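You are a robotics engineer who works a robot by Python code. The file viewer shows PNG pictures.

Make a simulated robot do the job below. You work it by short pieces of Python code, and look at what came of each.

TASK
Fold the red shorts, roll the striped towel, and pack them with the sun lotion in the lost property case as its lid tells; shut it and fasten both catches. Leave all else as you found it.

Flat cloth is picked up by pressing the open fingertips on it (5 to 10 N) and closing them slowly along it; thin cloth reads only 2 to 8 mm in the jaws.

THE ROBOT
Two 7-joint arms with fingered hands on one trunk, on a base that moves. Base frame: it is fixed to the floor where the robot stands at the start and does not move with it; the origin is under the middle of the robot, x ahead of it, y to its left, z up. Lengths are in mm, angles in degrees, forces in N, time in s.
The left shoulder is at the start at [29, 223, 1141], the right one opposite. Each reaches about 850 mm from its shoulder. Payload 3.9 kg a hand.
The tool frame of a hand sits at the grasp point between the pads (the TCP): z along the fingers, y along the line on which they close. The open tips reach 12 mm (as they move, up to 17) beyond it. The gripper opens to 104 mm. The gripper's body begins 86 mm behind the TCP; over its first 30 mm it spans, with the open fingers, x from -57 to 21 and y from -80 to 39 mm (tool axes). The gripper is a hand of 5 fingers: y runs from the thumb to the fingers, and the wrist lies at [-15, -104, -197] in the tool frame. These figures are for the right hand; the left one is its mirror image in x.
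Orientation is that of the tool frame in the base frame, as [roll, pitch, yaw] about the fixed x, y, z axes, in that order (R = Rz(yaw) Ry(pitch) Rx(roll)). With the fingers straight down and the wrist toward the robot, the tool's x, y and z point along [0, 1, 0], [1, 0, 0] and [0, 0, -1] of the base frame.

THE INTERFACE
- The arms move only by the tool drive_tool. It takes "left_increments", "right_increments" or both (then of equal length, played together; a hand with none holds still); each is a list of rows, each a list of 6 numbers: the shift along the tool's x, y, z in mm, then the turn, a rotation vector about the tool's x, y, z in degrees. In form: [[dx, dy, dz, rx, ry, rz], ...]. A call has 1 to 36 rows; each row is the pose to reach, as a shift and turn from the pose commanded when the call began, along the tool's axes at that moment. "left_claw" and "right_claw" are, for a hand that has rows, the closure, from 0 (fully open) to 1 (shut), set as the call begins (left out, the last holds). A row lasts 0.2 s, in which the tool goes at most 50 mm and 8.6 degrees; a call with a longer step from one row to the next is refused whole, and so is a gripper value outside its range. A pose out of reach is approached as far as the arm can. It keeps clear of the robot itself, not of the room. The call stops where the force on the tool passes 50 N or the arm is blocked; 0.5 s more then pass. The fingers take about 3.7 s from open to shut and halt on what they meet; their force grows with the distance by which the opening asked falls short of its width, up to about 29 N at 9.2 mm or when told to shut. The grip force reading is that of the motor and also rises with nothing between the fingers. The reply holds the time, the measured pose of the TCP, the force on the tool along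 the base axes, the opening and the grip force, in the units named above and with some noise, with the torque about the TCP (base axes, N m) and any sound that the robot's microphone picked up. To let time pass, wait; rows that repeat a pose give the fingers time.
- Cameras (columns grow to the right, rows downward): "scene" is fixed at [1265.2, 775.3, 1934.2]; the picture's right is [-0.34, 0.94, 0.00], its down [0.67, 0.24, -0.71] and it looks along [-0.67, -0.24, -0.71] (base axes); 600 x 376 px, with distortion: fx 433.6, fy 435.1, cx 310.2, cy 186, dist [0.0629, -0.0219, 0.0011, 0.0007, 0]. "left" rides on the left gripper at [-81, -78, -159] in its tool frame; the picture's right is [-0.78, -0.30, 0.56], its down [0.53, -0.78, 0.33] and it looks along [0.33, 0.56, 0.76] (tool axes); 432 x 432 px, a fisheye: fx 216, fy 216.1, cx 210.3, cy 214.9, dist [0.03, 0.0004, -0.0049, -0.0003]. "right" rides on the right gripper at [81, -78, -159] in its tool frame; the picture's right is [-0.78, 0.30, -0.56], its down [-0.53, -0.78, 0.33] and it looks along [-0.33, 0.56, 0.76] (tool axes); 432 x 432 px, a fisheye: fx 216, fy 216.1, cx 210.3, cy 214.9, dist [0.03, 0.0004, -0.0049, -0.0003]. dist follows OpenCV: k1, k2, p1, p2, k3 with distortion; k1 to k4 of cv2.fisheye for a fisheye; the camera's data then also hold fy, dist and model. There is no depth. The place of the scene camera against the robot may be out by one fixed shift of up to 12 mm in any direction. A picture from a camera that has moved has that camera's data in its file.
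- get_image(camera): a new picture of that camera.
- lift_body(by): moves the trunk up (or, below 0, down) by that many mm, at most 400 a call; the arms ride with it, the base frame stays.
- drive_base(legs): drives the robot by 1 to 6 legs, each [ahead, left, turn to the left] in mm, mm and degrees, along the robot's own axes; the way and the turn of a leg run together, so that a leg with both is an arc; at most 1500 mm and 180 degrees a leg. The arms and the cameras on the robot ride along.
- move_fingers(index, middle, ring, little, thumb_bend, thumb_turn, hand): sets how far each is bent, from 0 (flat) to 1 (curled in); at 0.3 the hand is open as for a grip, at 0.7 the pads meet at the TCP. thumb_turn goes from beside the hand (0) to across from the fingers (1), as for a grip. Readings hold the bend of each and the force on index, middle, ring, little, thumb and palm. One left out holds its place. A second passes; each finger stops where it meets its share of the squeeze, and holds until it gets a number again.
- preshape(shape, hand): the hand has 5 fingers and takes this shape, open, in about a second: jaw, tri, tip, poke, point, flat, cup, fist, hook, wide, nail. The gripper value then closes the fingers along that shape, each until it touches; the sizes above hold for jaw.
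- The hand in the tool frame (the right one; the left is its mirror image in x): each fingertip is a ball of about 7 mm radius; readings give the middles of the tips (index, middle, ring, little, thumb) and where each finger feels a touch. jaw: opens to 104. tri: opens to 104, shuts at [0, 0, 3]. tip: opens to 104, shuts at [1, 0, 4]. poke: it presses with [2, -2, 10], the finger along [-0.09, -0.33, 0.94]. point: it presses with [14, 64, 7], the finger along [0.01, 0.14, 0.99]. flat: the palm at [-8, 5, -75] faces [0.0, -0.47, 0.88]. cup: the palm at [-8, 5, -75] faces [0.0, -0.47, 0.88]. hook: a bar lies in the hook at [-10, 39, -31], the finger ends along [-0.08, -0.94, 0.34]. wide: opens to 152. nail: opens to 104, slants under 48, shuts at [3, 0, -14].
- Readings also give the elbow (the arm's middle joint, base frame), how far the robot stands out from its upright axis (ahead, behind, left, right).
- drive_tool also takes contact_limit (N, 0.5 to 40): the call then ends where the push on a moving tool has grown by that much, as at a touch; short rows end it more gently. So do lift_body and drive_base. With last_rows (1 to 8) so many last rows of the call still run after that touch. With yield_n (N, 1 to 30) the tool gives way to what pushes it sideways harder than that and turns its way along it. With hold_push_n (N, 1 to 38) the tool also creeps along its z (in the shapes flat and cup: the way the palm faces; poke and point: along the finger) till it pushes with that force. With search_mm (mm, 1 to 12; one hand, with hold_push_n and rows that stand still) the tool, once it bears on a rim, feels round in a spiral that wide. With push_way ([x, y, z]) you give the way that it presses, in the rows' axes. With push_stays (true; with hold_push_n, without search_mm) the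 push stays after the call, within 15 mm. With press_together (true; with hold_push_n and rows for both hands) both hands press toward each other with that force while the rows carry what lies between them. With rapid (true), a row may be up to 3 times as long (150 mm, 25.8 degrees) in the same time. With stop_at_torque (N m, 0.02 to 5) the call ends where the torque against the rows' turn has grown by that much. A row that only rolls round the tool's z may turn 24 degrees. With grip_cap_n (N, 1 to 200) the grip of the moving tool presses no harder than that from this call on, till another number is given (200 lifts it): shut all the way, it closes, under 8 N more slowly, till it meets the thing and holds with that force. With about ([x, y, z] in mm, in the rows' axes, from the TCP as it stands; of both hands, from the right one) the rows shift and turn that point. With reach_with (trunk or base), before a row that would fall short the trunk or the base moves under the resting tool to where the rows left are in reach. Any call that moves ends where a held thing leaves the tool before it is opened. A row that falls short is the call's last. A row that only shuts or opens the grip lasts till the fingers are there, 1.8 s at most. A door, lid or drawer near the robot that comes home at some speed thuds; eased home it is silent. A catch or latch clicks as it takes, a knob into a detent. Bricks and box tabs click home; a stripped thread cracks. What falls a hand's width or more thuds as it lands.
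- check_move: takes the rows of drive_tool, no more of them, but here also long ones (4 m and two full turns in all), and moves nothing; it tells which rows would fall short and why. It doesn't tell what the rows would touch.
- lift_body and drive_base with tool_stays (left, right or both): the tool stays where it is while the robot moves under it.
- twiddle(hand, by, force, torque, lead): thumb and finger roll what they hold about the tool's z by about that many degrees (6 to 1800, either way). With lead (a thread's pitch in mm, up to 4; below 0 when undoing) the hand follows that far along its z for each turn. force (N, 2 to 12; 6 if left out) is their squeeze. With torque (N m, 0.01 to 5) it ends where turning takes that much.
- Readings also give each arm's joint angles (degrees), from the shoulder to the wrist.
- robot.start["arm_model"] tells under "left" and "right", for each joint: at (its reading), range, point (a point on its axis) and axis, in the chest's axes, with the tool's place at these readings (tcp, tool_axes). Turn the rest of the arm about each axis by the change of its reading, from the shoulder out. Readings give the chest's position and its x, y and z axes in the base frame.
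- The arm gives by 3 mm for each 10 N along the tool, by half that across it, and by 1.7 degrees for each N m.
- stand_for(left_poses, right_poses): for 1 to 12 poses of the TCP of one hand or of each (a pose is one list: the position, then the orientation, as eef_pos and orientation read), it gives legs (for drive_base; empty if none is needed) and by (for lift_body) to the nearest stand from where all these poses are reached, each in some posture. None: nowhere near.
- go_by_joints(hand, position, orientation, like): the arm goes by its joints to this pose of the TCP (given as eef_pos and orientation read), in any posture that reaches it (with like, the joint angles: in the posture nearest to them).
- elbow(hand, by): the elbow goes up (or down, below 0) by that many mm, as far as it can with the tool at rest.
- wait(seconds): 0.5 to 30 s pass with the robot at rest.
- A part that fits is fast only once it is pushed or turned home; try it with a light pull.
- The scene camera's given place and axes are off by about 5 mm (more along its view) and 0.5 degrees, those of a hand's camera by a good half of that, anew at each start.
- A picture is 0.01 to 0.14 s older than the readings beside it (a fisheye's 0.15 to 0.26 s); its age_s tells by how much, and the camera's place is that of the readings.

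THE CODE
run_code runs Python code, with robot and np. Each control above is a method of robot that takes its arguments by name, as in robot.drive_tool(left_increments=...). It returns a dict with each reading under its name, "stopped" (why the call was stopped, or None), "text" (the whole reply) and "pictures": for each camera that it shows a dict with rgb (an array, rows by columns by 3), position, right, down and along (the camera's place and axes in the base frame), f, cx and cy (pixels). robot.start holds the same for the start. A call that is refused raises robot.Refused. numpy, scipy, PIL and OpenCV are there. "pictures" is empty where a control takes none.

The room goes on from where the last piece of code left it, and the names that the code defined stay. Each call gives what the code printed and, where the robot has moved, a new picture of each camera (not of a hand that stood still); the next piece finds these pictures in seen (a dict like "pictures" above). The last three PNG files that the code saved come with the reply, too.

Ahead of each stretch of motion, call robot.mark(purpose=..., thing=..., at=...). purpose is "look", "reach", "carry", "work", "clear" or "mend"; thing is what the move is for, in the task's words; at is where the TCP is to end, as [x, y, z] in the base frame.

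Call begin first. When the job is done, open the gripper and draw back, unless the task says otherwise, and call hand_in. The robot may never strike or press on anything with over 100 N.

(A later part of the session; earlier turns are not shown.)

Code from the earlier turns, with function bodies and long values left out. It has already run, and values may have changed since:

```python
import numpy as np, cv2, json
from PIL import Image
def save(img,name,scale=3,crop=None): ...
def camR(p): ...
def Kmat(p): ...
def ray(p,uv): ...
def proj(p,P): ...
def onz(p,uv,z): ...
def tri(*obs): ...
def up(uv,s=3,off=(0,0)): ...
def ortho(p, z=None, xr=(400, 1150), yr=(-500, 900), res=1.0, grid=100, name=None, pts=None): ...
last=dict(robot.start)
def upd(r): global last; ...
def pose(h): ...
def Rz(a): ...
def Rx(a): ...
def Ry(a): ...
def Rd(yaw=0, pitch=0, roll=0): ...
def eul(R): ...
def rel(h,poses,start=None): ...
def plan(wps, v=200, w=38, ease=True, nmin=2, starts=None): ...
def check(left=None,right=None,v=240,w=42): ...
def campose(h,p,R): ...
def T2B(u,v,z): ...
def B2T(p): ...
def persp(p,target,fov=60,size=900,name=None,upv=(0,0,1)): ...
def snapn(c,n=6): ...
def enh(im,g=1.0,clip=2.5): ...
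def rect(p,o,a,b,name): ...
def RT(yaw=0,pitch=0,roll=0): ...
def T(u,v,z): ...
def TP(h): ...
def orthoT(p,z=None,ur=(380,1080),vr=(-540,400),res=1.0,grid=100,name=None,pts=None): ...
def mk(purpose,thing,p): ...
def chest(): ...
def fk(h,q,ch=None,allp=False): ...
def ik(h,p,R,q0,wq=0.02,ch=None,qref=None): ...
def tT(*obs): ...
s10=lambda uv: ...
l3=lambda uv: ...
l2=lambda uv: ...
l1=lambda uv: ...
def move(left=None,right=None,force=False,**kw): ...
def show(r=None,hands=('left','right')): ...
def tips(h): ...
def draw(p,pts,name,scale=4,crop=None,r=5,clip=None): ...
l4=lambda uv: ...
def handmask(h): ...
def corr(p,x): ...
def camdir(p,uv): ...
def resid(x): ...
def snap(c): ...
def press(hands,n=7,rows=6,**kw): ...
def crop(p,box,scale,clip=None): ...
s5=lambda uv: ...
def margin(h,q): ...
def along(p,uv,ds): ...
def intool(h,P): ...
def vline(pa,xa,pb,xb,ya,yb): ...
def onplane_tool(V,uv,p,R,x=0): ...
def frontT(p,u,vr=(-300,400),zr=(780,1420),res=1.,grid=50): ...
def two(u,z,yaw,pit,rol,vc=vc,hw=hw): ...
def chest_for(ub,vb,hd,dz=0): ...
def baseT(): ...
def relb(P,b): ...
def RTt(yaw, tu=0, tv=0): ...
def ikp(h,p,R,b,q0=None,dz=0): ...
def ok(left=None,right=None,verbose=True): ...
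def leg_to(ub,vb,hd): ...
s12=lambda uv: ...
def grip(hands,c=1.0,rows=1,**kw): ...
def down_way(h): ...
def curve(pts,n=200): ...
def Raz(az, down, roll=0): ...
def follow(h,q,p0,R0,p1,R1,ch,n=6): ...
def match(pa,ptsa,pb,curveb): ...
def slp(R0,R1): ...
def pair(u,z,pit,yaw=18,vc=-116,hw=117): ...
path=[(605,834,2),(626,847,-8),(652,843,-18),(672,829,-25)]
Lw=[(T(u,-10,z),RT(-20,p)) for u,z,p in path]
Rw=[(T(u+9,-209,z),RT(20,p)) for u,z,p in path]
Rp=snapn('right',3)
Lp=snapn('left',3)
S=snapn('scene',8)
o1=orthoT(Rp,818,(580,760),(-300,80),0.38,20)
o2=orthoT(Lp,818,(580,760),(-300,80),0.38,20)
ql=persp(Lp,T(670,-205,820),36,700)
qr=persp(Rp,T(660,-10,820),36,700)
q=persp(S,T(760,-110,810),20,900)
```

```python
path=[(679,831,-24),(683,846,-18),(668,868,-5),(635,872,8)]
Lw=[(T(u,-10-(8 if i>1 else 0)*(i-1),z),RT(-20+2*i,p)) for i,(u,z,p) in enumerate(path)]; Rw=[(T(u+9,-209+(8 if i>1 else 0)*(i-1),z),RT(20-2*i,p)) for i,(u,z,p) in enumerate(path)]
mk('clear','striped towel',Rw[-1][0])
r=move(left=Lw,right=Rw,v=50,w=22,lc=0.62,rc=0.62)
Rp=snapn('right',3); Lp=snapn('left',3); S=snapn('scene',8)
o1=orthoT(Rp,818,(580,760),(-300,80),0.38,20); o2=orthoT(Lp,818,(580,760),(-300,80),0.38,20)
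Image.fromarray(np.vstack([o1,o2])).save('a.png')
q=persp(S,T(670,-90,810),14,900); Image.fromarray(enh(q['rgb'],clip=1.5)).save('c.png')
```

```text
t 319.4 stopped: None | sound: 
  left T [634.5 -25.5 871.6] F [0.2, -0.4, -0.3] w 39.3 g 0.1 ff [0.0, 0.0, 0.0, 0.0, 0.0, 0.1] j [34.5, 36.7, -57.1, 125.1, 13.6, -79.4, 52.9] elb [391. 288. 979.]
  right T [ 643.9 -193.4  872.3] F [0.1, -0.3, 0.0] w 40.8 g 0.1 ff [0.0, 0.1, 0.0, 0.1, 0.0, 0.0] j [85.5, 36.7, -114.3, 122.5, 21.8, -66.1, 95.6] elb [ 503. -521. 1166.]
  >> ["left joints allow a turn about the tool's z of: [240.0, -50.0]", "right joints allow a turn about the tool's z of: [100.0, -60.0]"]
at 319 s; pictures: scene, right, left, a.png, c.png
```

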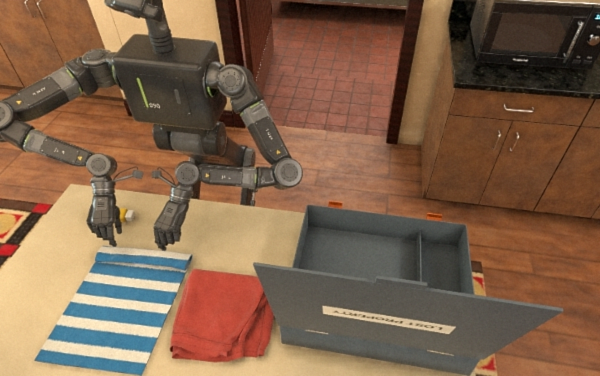

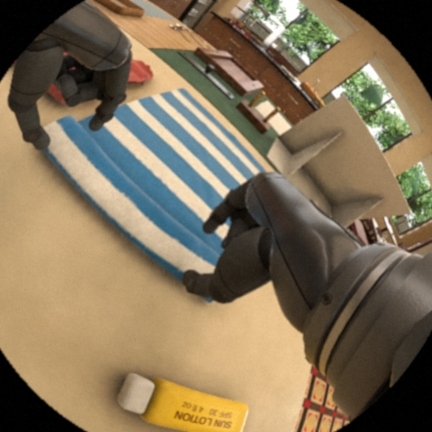

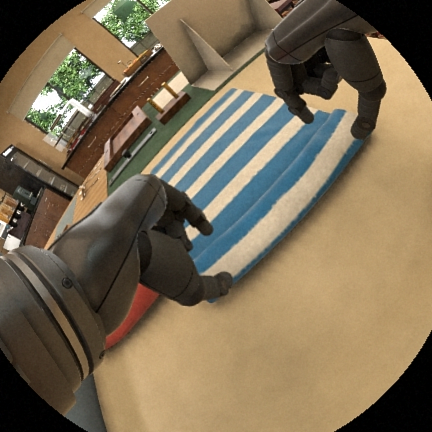

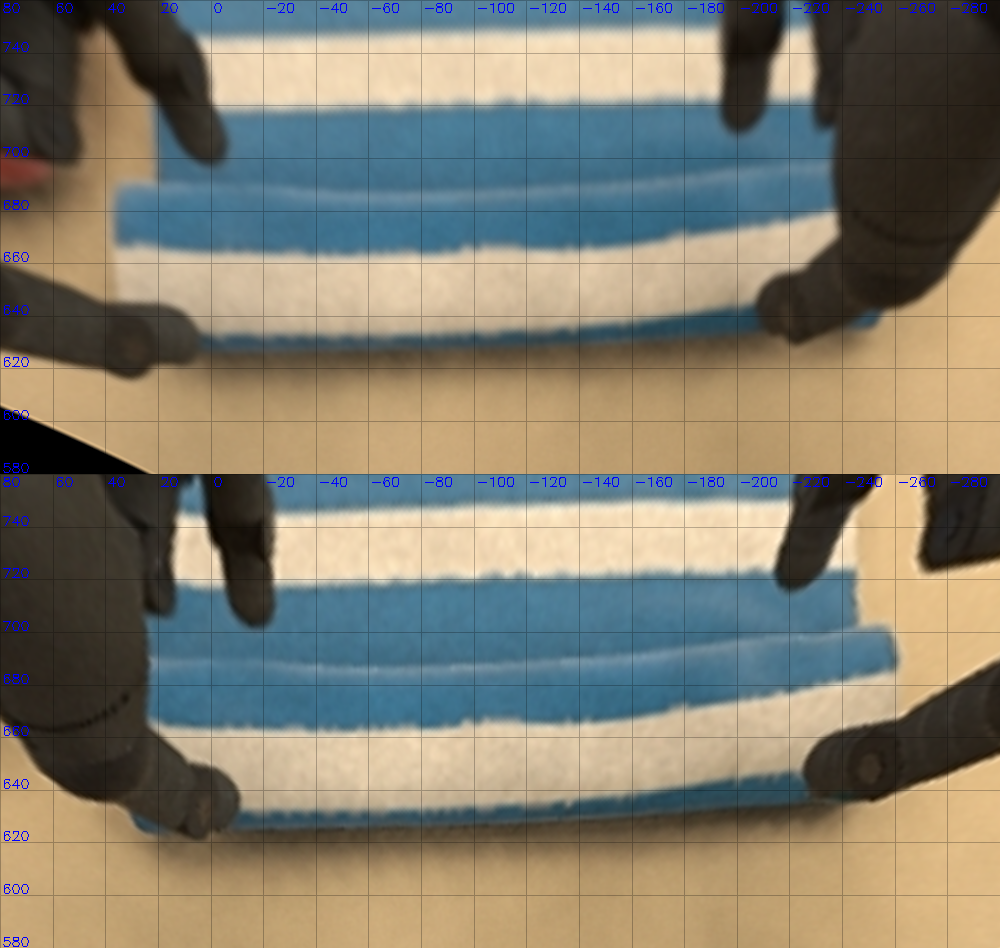

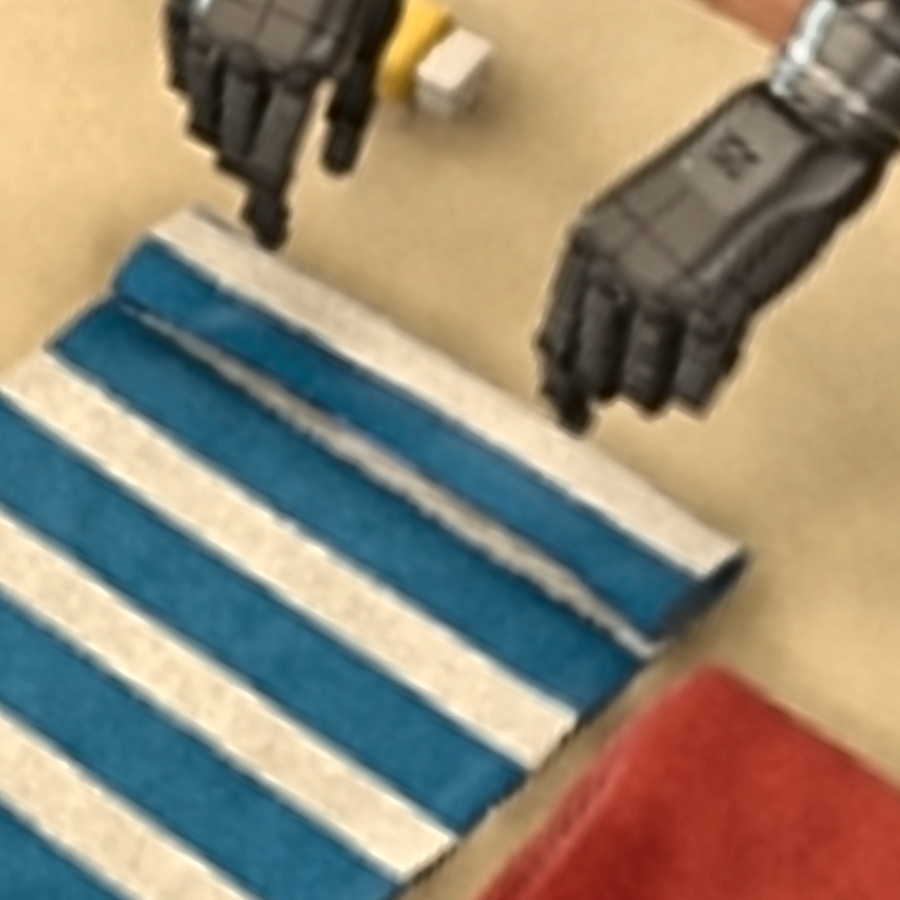

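```python
mk('work','striped towel',T(570,-190,790))
for h in ('left','right'):
    r=upd(robot.preshape(shape='flat',hand=h))
show(r)
n_=np.array([0,-.47,.883]); f_=np.array([0,.883,.47])
for h in ('left','right'):
    print(h,last[h+'_bend'])
    for t in last[h+'_fingertips']: t=np.array(t); print('  x',t[0],'along',round(float((t-[0,5,-75])@f_),1),'below palm',round(float((t-[0,5,-75])@n_),1))
Rp=snapn('right',3); Lp=snapn('left',3)
save(Rp['rgb'],'a.png',2.4); save(Lp['rgb'],'b.png',2.4)
```

```text
t 321.2 stopped: None | sound: 
  left T [634.6 -25.6 871.6] F [-0.1, -0.2, -0.3] w 96.0 g 0.0 ff [0.0, 0.0, 0.1, 0.1, 0.1, 0.0] j [34.5, 36.6, -57.0, 125.0, 13.7, -79.5, 52.9] elb [391. 287. 979.]
  right T [ 644.3 -193.5  872.3] F [0.1, -0.4, 0.2] w 96.0 g 0.1 ff [0.0, 0.0, 0.0, 0.0, 0.0, 0.0] j [85.6, 36.7, -114.2, 122.4, 22.0, -66.0, 95.5] elb [ 504. -521. 1166.]
left [0.0, 0.0, 0.0, 0.01, 0.32, 0.0]
  x -12.3 along 103.7 below palm 0.7
  x 10.6 along 115.1 below palm 1.9
  x 32.1 along 106.1 below palm 1.5
  x 54.7 along 79.6 below palm 1.5
  x -41.8 along 59.2 below palm 0.2
right [0.03, 0.05, 0.06, 0.15, 0.72, 0.18]
  x 11.5 along 103.5 below palm 4.3
  x -11.5 along 113.5 below palm 10.1
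  x -34.3 along 103.0 below palm 10.0
  x -55.9 along 76.4 below palm 12.6
  x 46.4 along 56.0 below palm 4.2
at 321 s; pictures: scene, right, left, a.png, b.png
```

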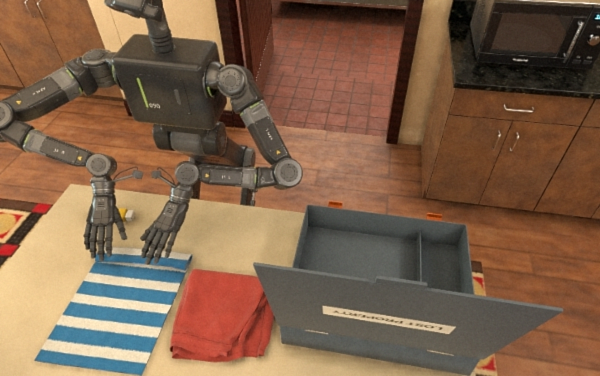

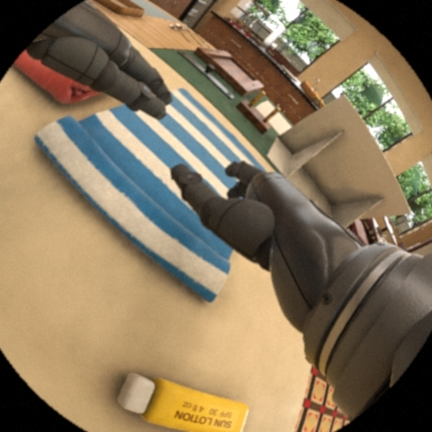

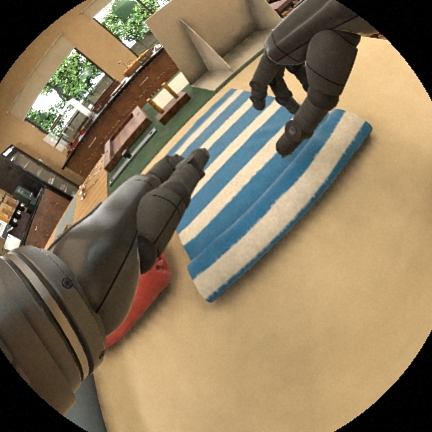

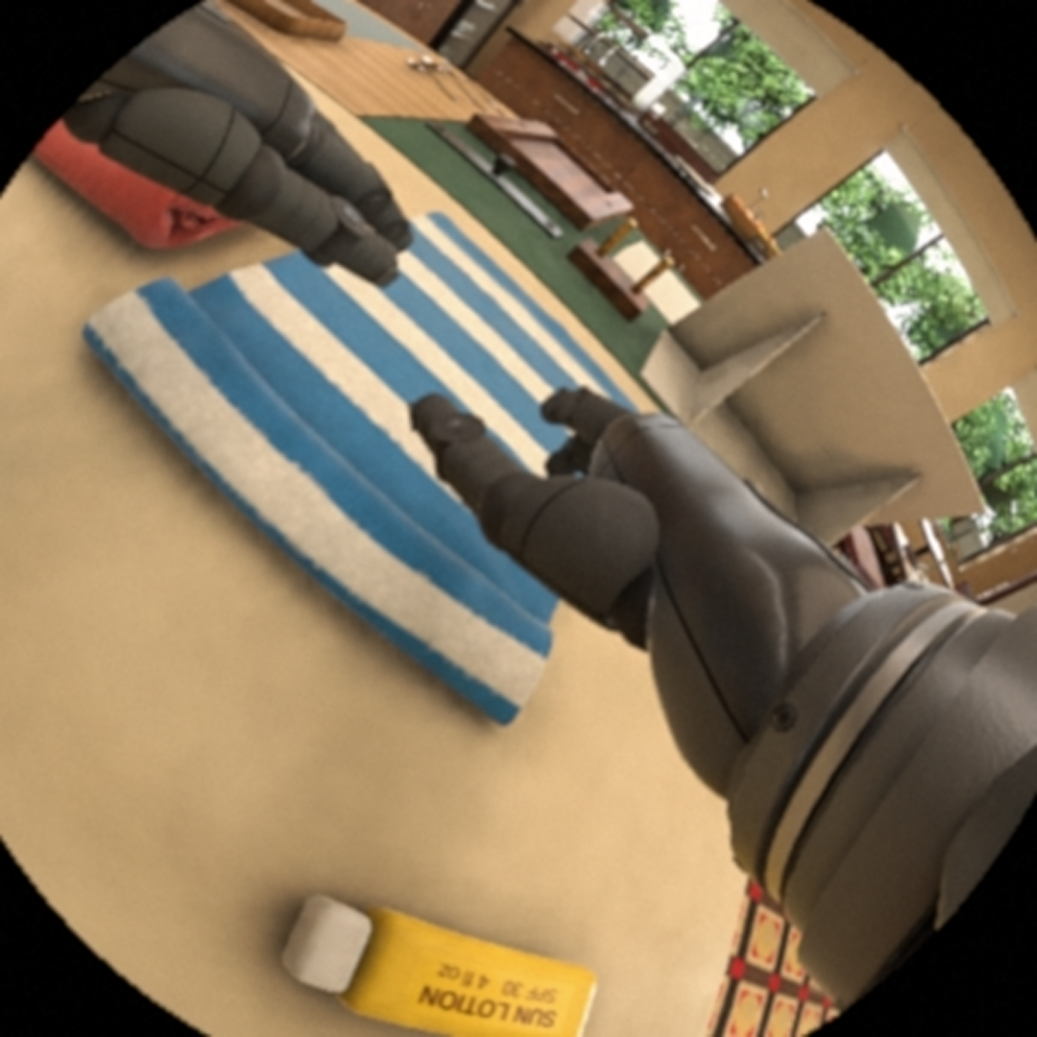

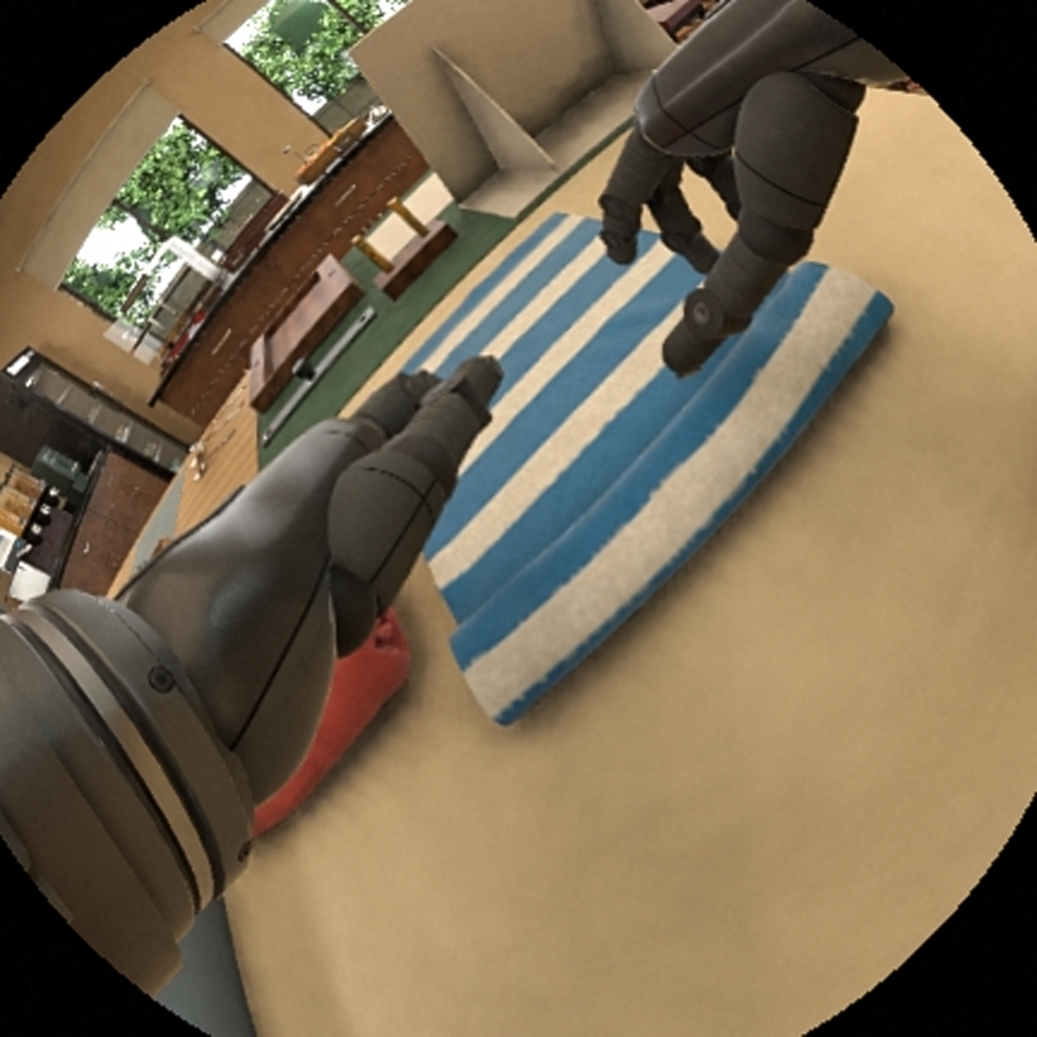

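```python
pL,RL_=pose('left')
def sideview(pic,h,x0,res=0.3,al=(-110,130),de=(-70,70)):
    p,R=pose(h); A,D=np.meshgrid(np.arange(*al,res),np.arange(*de,res))
    Pt=np.array([x0,5,-75.])+A[...,None]*f_+D[...,None]*n_
    uv=proj(pic,Pt@R.T+p).astype(np.float32); im=cv2.remap(pic['rgb'],uv[...,0],uv[...,1],cv2.INTER_CUBIC)
    for d in range(-60,70,10):
        r_=int((d-de[0])/res); im[r_]=im[r_]*.6+(np.array([100,0,0]) if d==0 else 0); cv2.putText(im,str(d),(2,r_-2),0,.4,(0,0,255),1)
    for a in range(-100,130,20):
        c_=int((a-al[0])/res); im[:,c_]=im[:,c_]*.7; cv2.putText(im,str(a),(c_+2,12),0,.4,(0,0,255),1)
    return im
print(RL_.T@(Rp['position']-pL))
Image.fromarray(np.vstack([enh(sideview(Rp,'left',-20)),enh(sideview(Rp,'left',-40))])).save('a.png')
```

```text
[-140.04813727  -53.28649897 -160.66220415]
at 321 s; pictures: a.png
```

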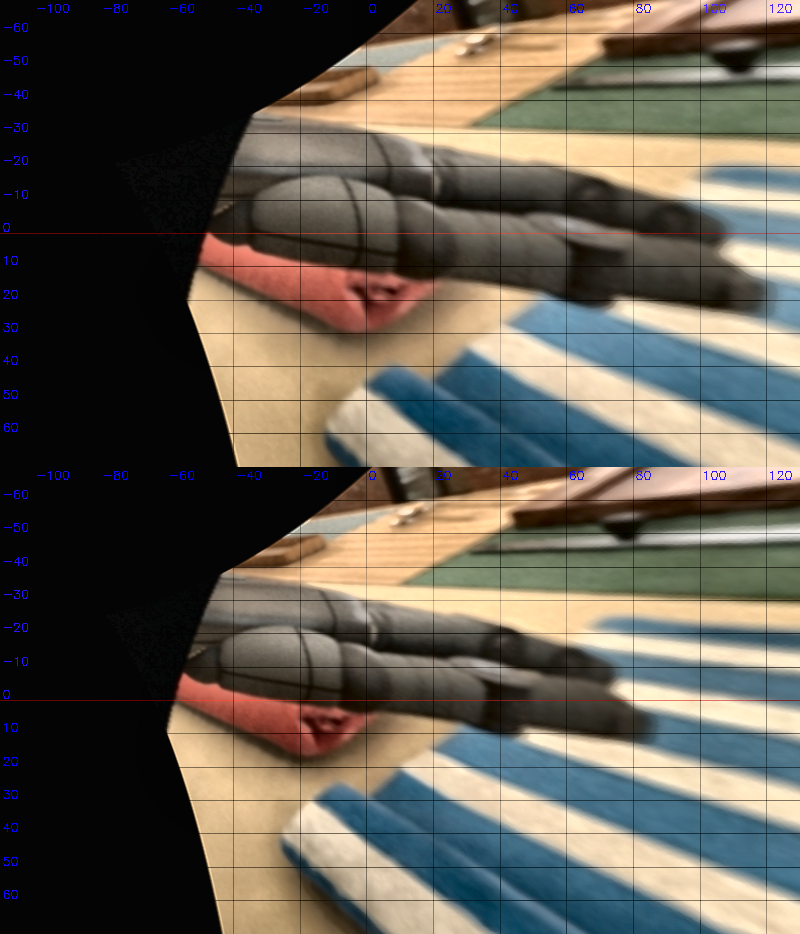

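```python
S=snapn('scene',16)
qs=persp(S,T(515,-280,820),7,800); qr=persp(Rp,T(515,-280,820),55,800)
Image.fromarray(np.hstack([enh(qs['rgb'],clip=1.5),qr['rgb']])).save('a.png')
qa=persp(Rp,T(660,20,815),26,700); qb=persp(Lp,T(660,20,815),34,700); qc=persp(Rp,T(670,-240,815),34,700); qd=persp(Lp,T(670,-240,815),26,700)
Image.fromarray(np.vstack([np.hstack([qa['rgb'],qb['rgb']]),np.hstack([qc['rgb'],qd['rgb']])])).save('b.png')
```

```text
at 321 s; pictures: a.png, b.png
```

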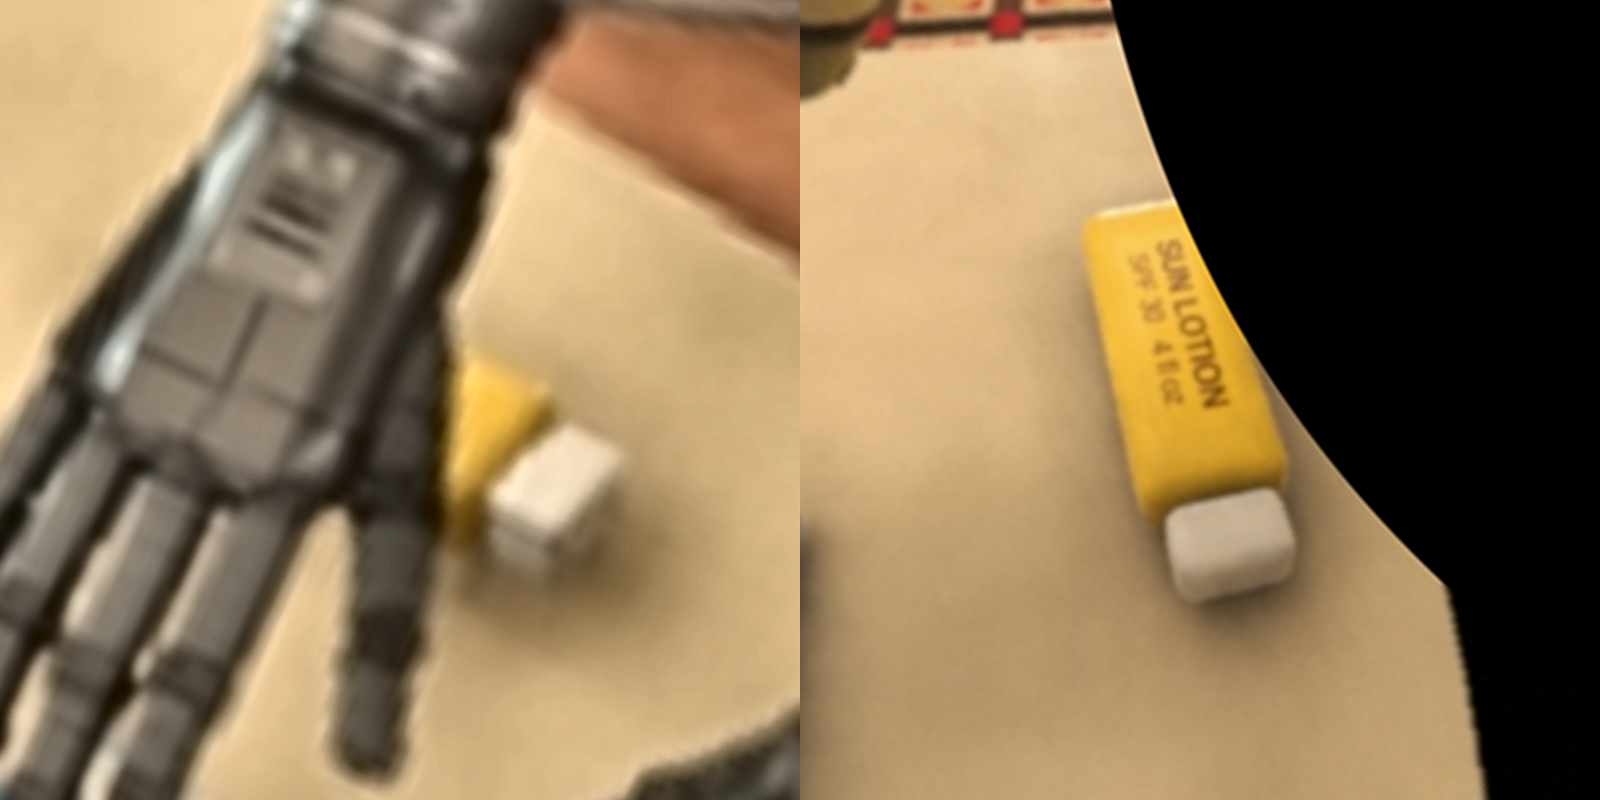

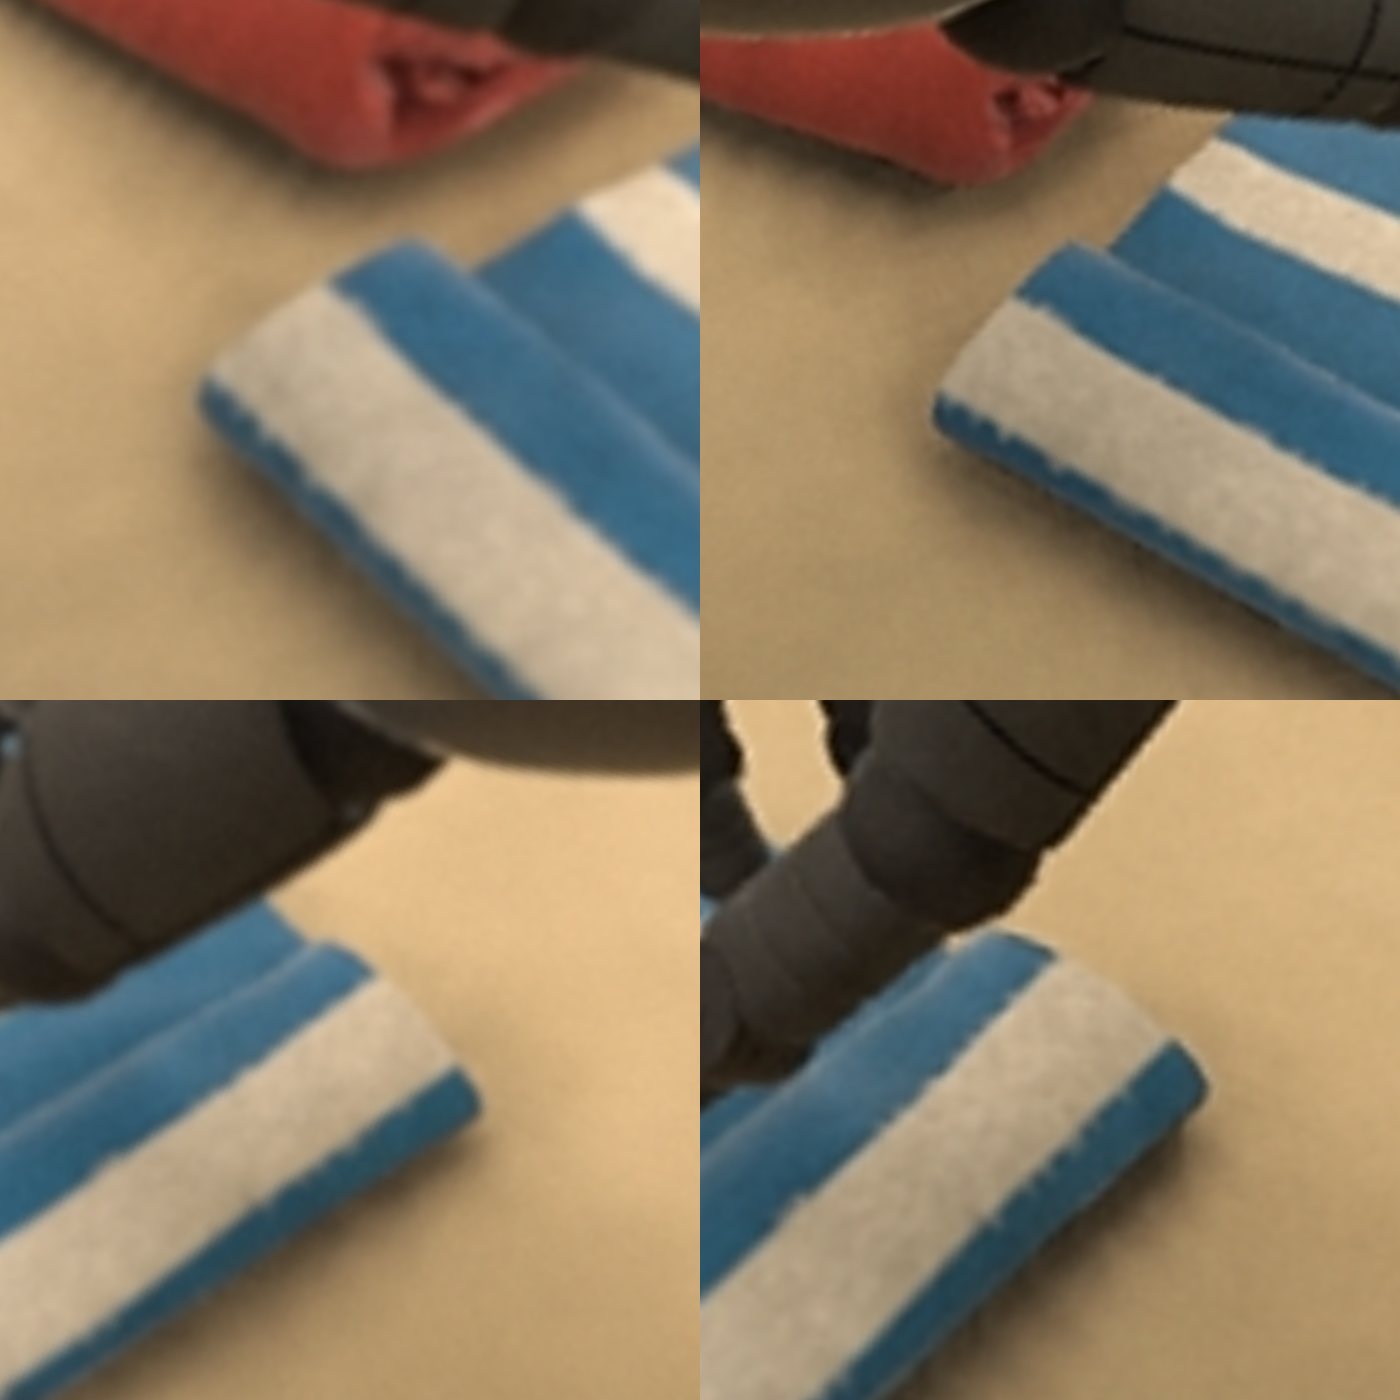

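```python
print('cap far-left top',tT((qs,(548,535)),(qr,(385,570))))
print('cap near-left top',tT((qs,(622,455)),(qr,(492,545))))
print('cap near-right top',tT((qs,(570,425)),(qr,(470,490))))
print('cap far-right top',tT((qs,(492,495)),(qr,(370,512))))
print('core L front w/b',tT((qa,(327,285)),(qb,(312,297))),'rear',tT((qa,(212,372)),(qb,(242,390))))
print('core R front w/b',tT((qc,(375,272)),(qd,(357,255))),'rear',tT((qc,(457,363)),(qd,(472,337))))
print('tail edge',tT((qa,(577,210)),(qb,(468,185))))
```

```text
cap far-left top (array([ 524.1, -222.8,  818.7]), [1.5, 1.5])
cap near-left top (array([ 493.9, -225.7,  822.9]), [1.3, 1.3])
cap near-right top (array([ 498.2, -240.2,  827.3]), [2.0, 2.0])
cap far-right top (array([ 527.1, -238.5,  824. ]), [1.3, 1.3])
core L front w/b (array([667.4,  36.4, 816.4]), [0.1, 0.1]) rear (array([637.4,  34.4, 812.1]), [0.3, 0.3])
core R front w/b (array([ 681.2, -254.4,  823.8]), [0.6, 0.6]) rear (array([ 652. , -257. ,  817.7]), [0.9, 0.9])
tail edge (array([740.1,  35.3, 799.7]), [0.6, 0.6])
at 321 s; pictures: none, as the robot has not moved
```

```python
ZT=801.5
def palm(h,ur,s,gap,alpha,yaw=10,vc=-109,hw=84,du=0):
    # TCP pose so that the underside point at 'along' s (hand middle line) is at u=ur, height gap
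    sg=1 if h=='left' else -1
    R=RT(-sg*yaw,28-alpha); pt=np.array([sg*12,5,-75.])+s*f_+(2+6.5*max(s,0)/105)*n_
    off=B2T(R@pt); 
    return T(ur+du-off[0],vc+sg*hw,ZT+gap-off[2]),R
def both(seq,**kw):
    return [palm('left',*a,du=-4,**kw) for a in seq],[palm('right',*a,du=4,**kw) for a in seq]
seq=[(650,100,55,8),(652,100,24,6),(658,98,14,5),(680,76,15,4),(702,54,16.5,3)]
Lw,Rw=both(seq)
print([B2T(p).round() for p,R in Lw])
seq2=seq+[(747,9,19.5,2)]
ok(*both(seq2))
bb=baseT()
for h,w in zip(('left','right'),both(seq2)):
    q=last[h+'_joint angles']
    for p,R in w: q=ikp(h,p,R,bb,q)
```

```text
[array([568., -25., 806.]), array([572., -25., 773.]), array([581., -25., 761.]), array([625., -25., 758.]), array([670., -25., 756.])]
7 rows: every row is in reach
left [568. -25. 806.] [ 15.   39.8 -65.5 127.7 -23.6 -69.5  69.2] 0.0 0.0 elb [ 88. 420. 947.] wr [194. 137. 956.] wrT [408.  19. 956.]
left [572. -25. 773.] [ 12.6  39.  -66.6 121.1 -30.4 -63.4  74.3] 0.0 0.0 elb [ 77. 417. 941.] wr [192. 137. 916.] wrT [406.  19. 916.]
left [581. -25. 761.] [ 12.6  38.3 -66.6 117.8 -32.4 -60.7  76.2] 0.0 0.0 elb [ 78. 413. 939.] wr [198. 138. 902.] wrT [412.  20. 902.]
left [625. -25. 758.] [ 17.3  36.3 -65.2 111.5 -28.9 -56.7  75.7] 0.0 0.0 elb [101. 404. 939.] wr [241. 138. 895.] wrT [455.  21. 895.]
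left [670. -25. 756.] [ 22.   33.9 -64.2 104.6 -26.  -52.3  75.2] 0.0 0.0 elb [125. 393. 940.] wr [283. 139. 891.] wrT [497.  21. 891.]
left [760. -25. 754.] [ 31.8  28.  -63.5  88.  -19.9 -43.1  73.6] 0.0 0.0 elb [176. 363. 949.] wr [371. 139. 886.] wrT [585.  21. 886.]
right [ 576. -193.  806.] [  66.8   33.7 -122.2  125.8  -13.   -84.7  111. ] 0.0 0.0 elb [ 271. -388. 1075.] wr [ 202. -119.  956.] wrT [ 416. -237.  956.]
right [ 580. -193.  773.] [  62.9   32.  -124.1  119.4  -18.9  -82.9  114.5] 0.0 0.0 elb [ 266. -380. 1056.] wr [ 200. -119.  917.] wrT [ 414. -237.  917.]
right [ 589. -193.  761.] [  62.1   31.3 -124.4  116.   -20.5  -81.3  115.9] 0.0 0.0 elb [ 266. -377. 1051.] wr [ 207. -120.  902.] wrT [ 421. -238.  902.]
right [ 633. -193.  758.] [  64.4   30.6 -122.8  109.7  -18.6  -74.7  116.7] 0.0 0.0 elb [ 273. -373. 1061.] wr [ 249. -120.  896.] wrT [ 463. -238.  896.]
right [ 678. -193.  756.] [  66.2   29.3 -121.4  102.6  -17.   -68.2  117.5] 0.0 0.0 elb [ 281. -366. 1068.] wr [ 291. -121.  890.] wrT [ 505. -239.  890.]
right [ 768. -193.  754.] [  68.9   24.6 -118.9   85.6  -13.7  -54.1  118.7] 0.0 0.0 elb [ 298. -341. 1077.] wr [ 379. -120.  886.] wrT [ 593. -239.  886.]
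at 321 s; pictures: scene
```

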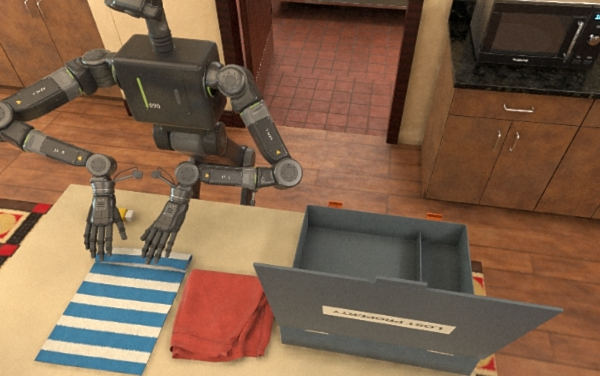

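```python
mk('work','striped towel',Rw[-1][0])
r=move(left=Lw,right=Rw,v=70,w=25)
Rp=snapn('right',3); Lp=snapn('left',3); S=snapn('scene',8)
q=persp(S,T(730,-100,810),18,1000); Image.fromarray(enh(q['rgb'],clip=1.5)).save('c.png')
save(Rp['rgb'],'a.png',2.4); save(Lp['rgb'],'b.png',2.4)
print([B2T(t).round() for t in tips('left')],[B2T(t).round() for t in tips('right')])
```

```text
t 326.1 stopped: None | sound: 
  left T [670.1 -24.6 756.5] F [-0.1, -1.2, 0.1] w 96.0 g 0.1 ff [0.0, 0.0, 0.0, 0.0, 0.1, 0.0] j [21.3, 34.0, -63.3, 104.7, -26.1, -51.6, 74.6] elb [337. 275. 940.]
  right T [ 677.  -192.9  758.7] F [-1.3, -0.5, 5.7] w 0.0 g 0.0 ff [0.1, 0.1, 0.1, 0.1, 0.1, 0.1] j [67.3, 28.9, -122.0, 103.3, -15.6, -68.7, 117.3] elb [ 498. -484. 1072.]
  >> ["left joints allow a turn about the tool's z of: [320.0, -100.0]", "right joints allow a turn about the tool's z of: [150.0, -330.0]"]
[array([743., -50., 821.]), array([758., -31., 819.]), array([753.,  -7., 820.]), array([731.,  20., 821.]), array([694., -72., 823.])] [array([ 751., -168.,  820.]), array([ 765., -188.,  820.]), array([ 761., -210.,  822.]), array([ 739., -238.,  823.]), array([ 702., -148.,  825.])]
at 326 s; pictures: scene, right, left, c.png, a.png, b.png
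```

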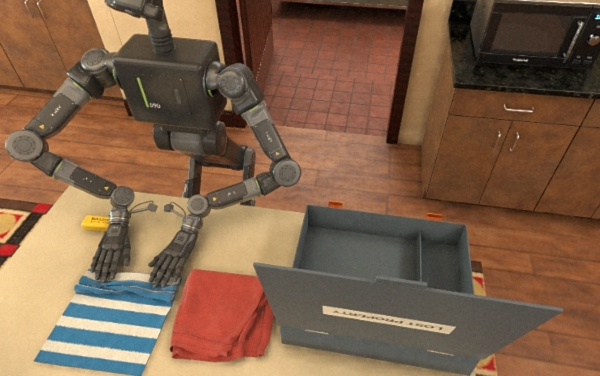

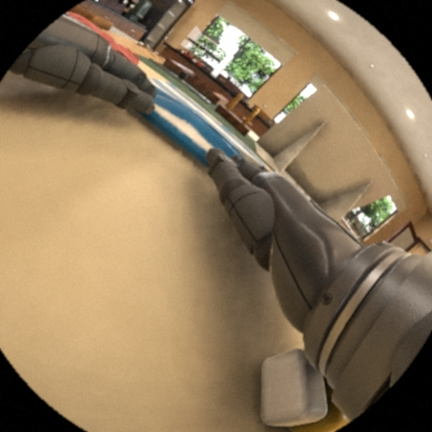

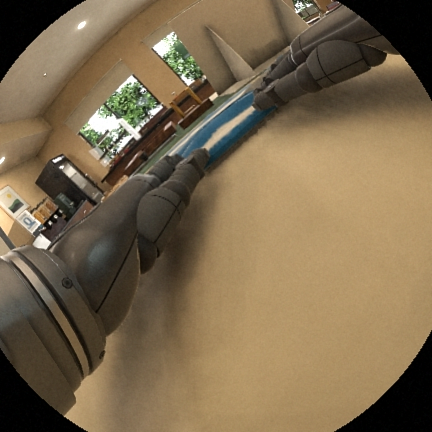

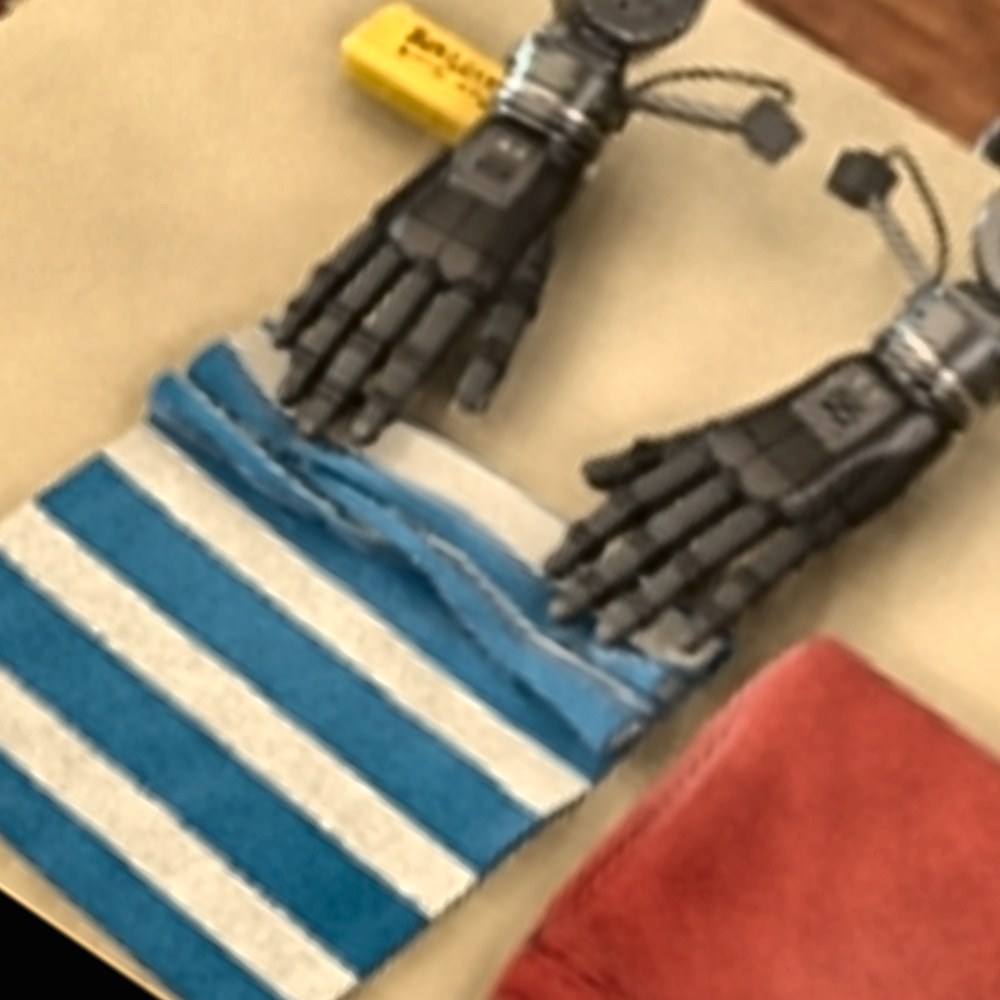

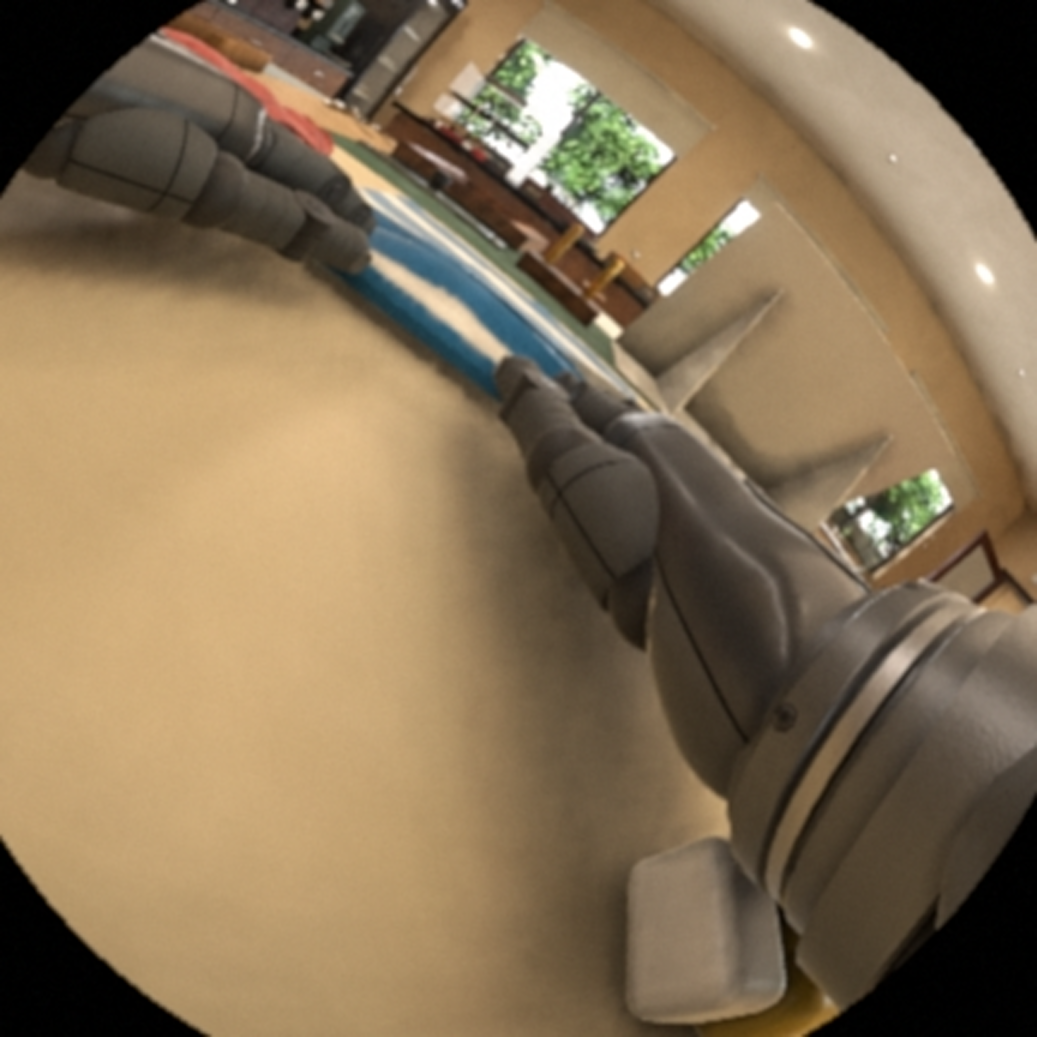

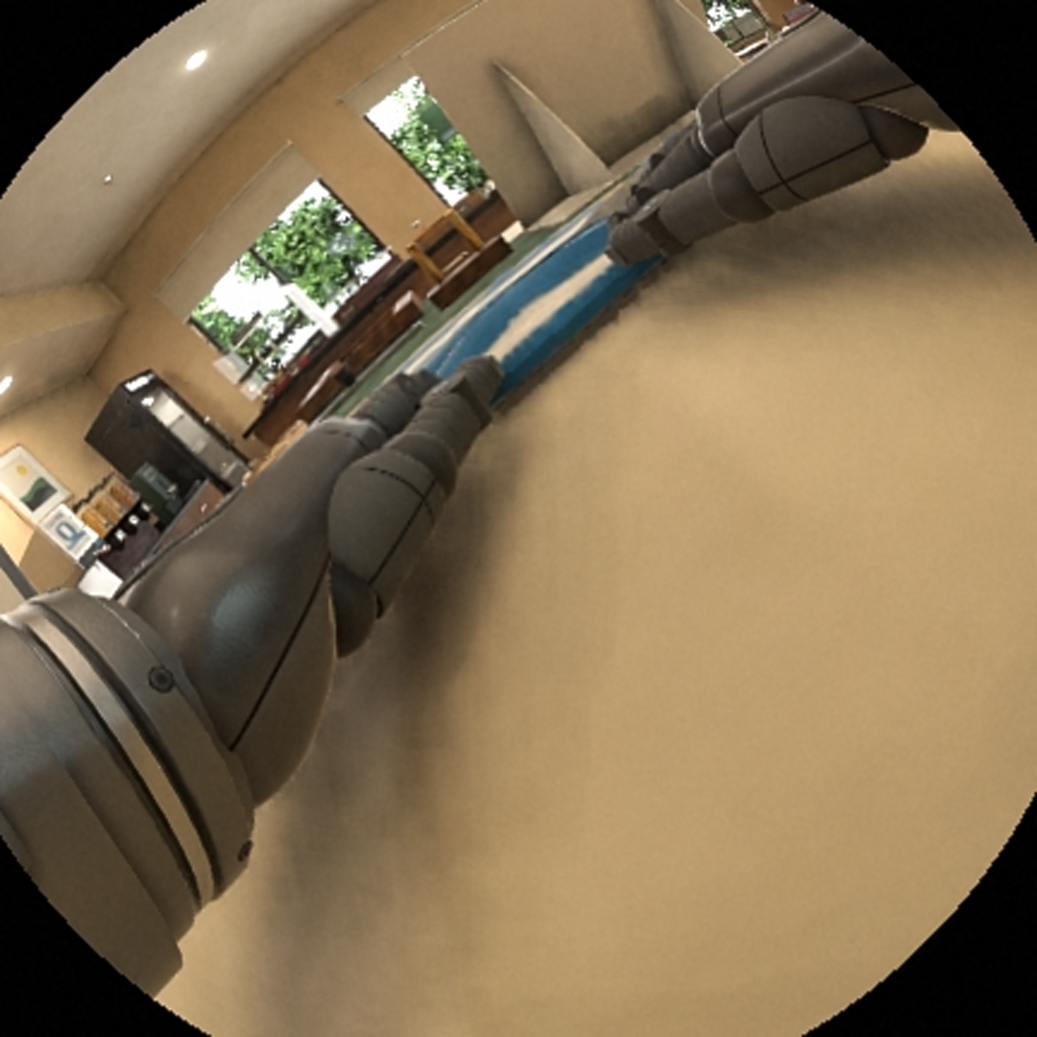

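```python
seq=[(747,102,12.5,13),(700,102,12,15),(648,102,12,15)]
Lw,Rw=both(seq)
print([B2T(p).round() for p,R in Lw], B2T(pose('left')[0]))
mk('mend','striped towel',Rw[-1][0])
r=move(left=Lw,right=Rw,v=60,w=18)
Rp=snapn('right',3); Lp=snapn('left',3); S=snapn('scene',8)
q=persp(S,T(730,-130,810),20,1000); Image.fromarray(enh(q['rgb'],clip=1.5)).save('c.png')
save(Rp['rgb'],'a.png',2.0); save(Lp['rgb'],'b.png',2.0)
```

```text
[array([659., -25., 771.]), array([611., -25., 774.]), array([559., -25., 774.])] [670.10230671 -24.63632555 756.5       ]
t 329.6 stopped: None | sound: 
  left T [558.6 -25.8 773.6] F [-0.3, 0.1, -0.2] w 96.0 g 0.0 ff [0.0, 0.1, 0.0, 0.0, 0.0, 0.1] j [16.6, 39.1, -67.2, 124.0, -17.3, -69.8, 69.1] elb [309. 298. 948.]
  right T [ 566.7 -193.6  770.6] F [0.5, -0.2, 1.6] w 0.0 g 0.1 ff [0.0, 0.0, 0.0, 0.1, 0.1, 0.0] j [66.3, 31.9, -123.7, 121.6, -7.9, -80.2, 112.7] elb [ 488. -499. 1071.]
  >> ["left joints allow a turn about the tool's z of: [90.0, -90.0]", "right joints allow a turn about the tool's z of: [80.0, -340.0]"]
at 330 s; pictures: scene, right, left, c.png, a.png, b.png
```

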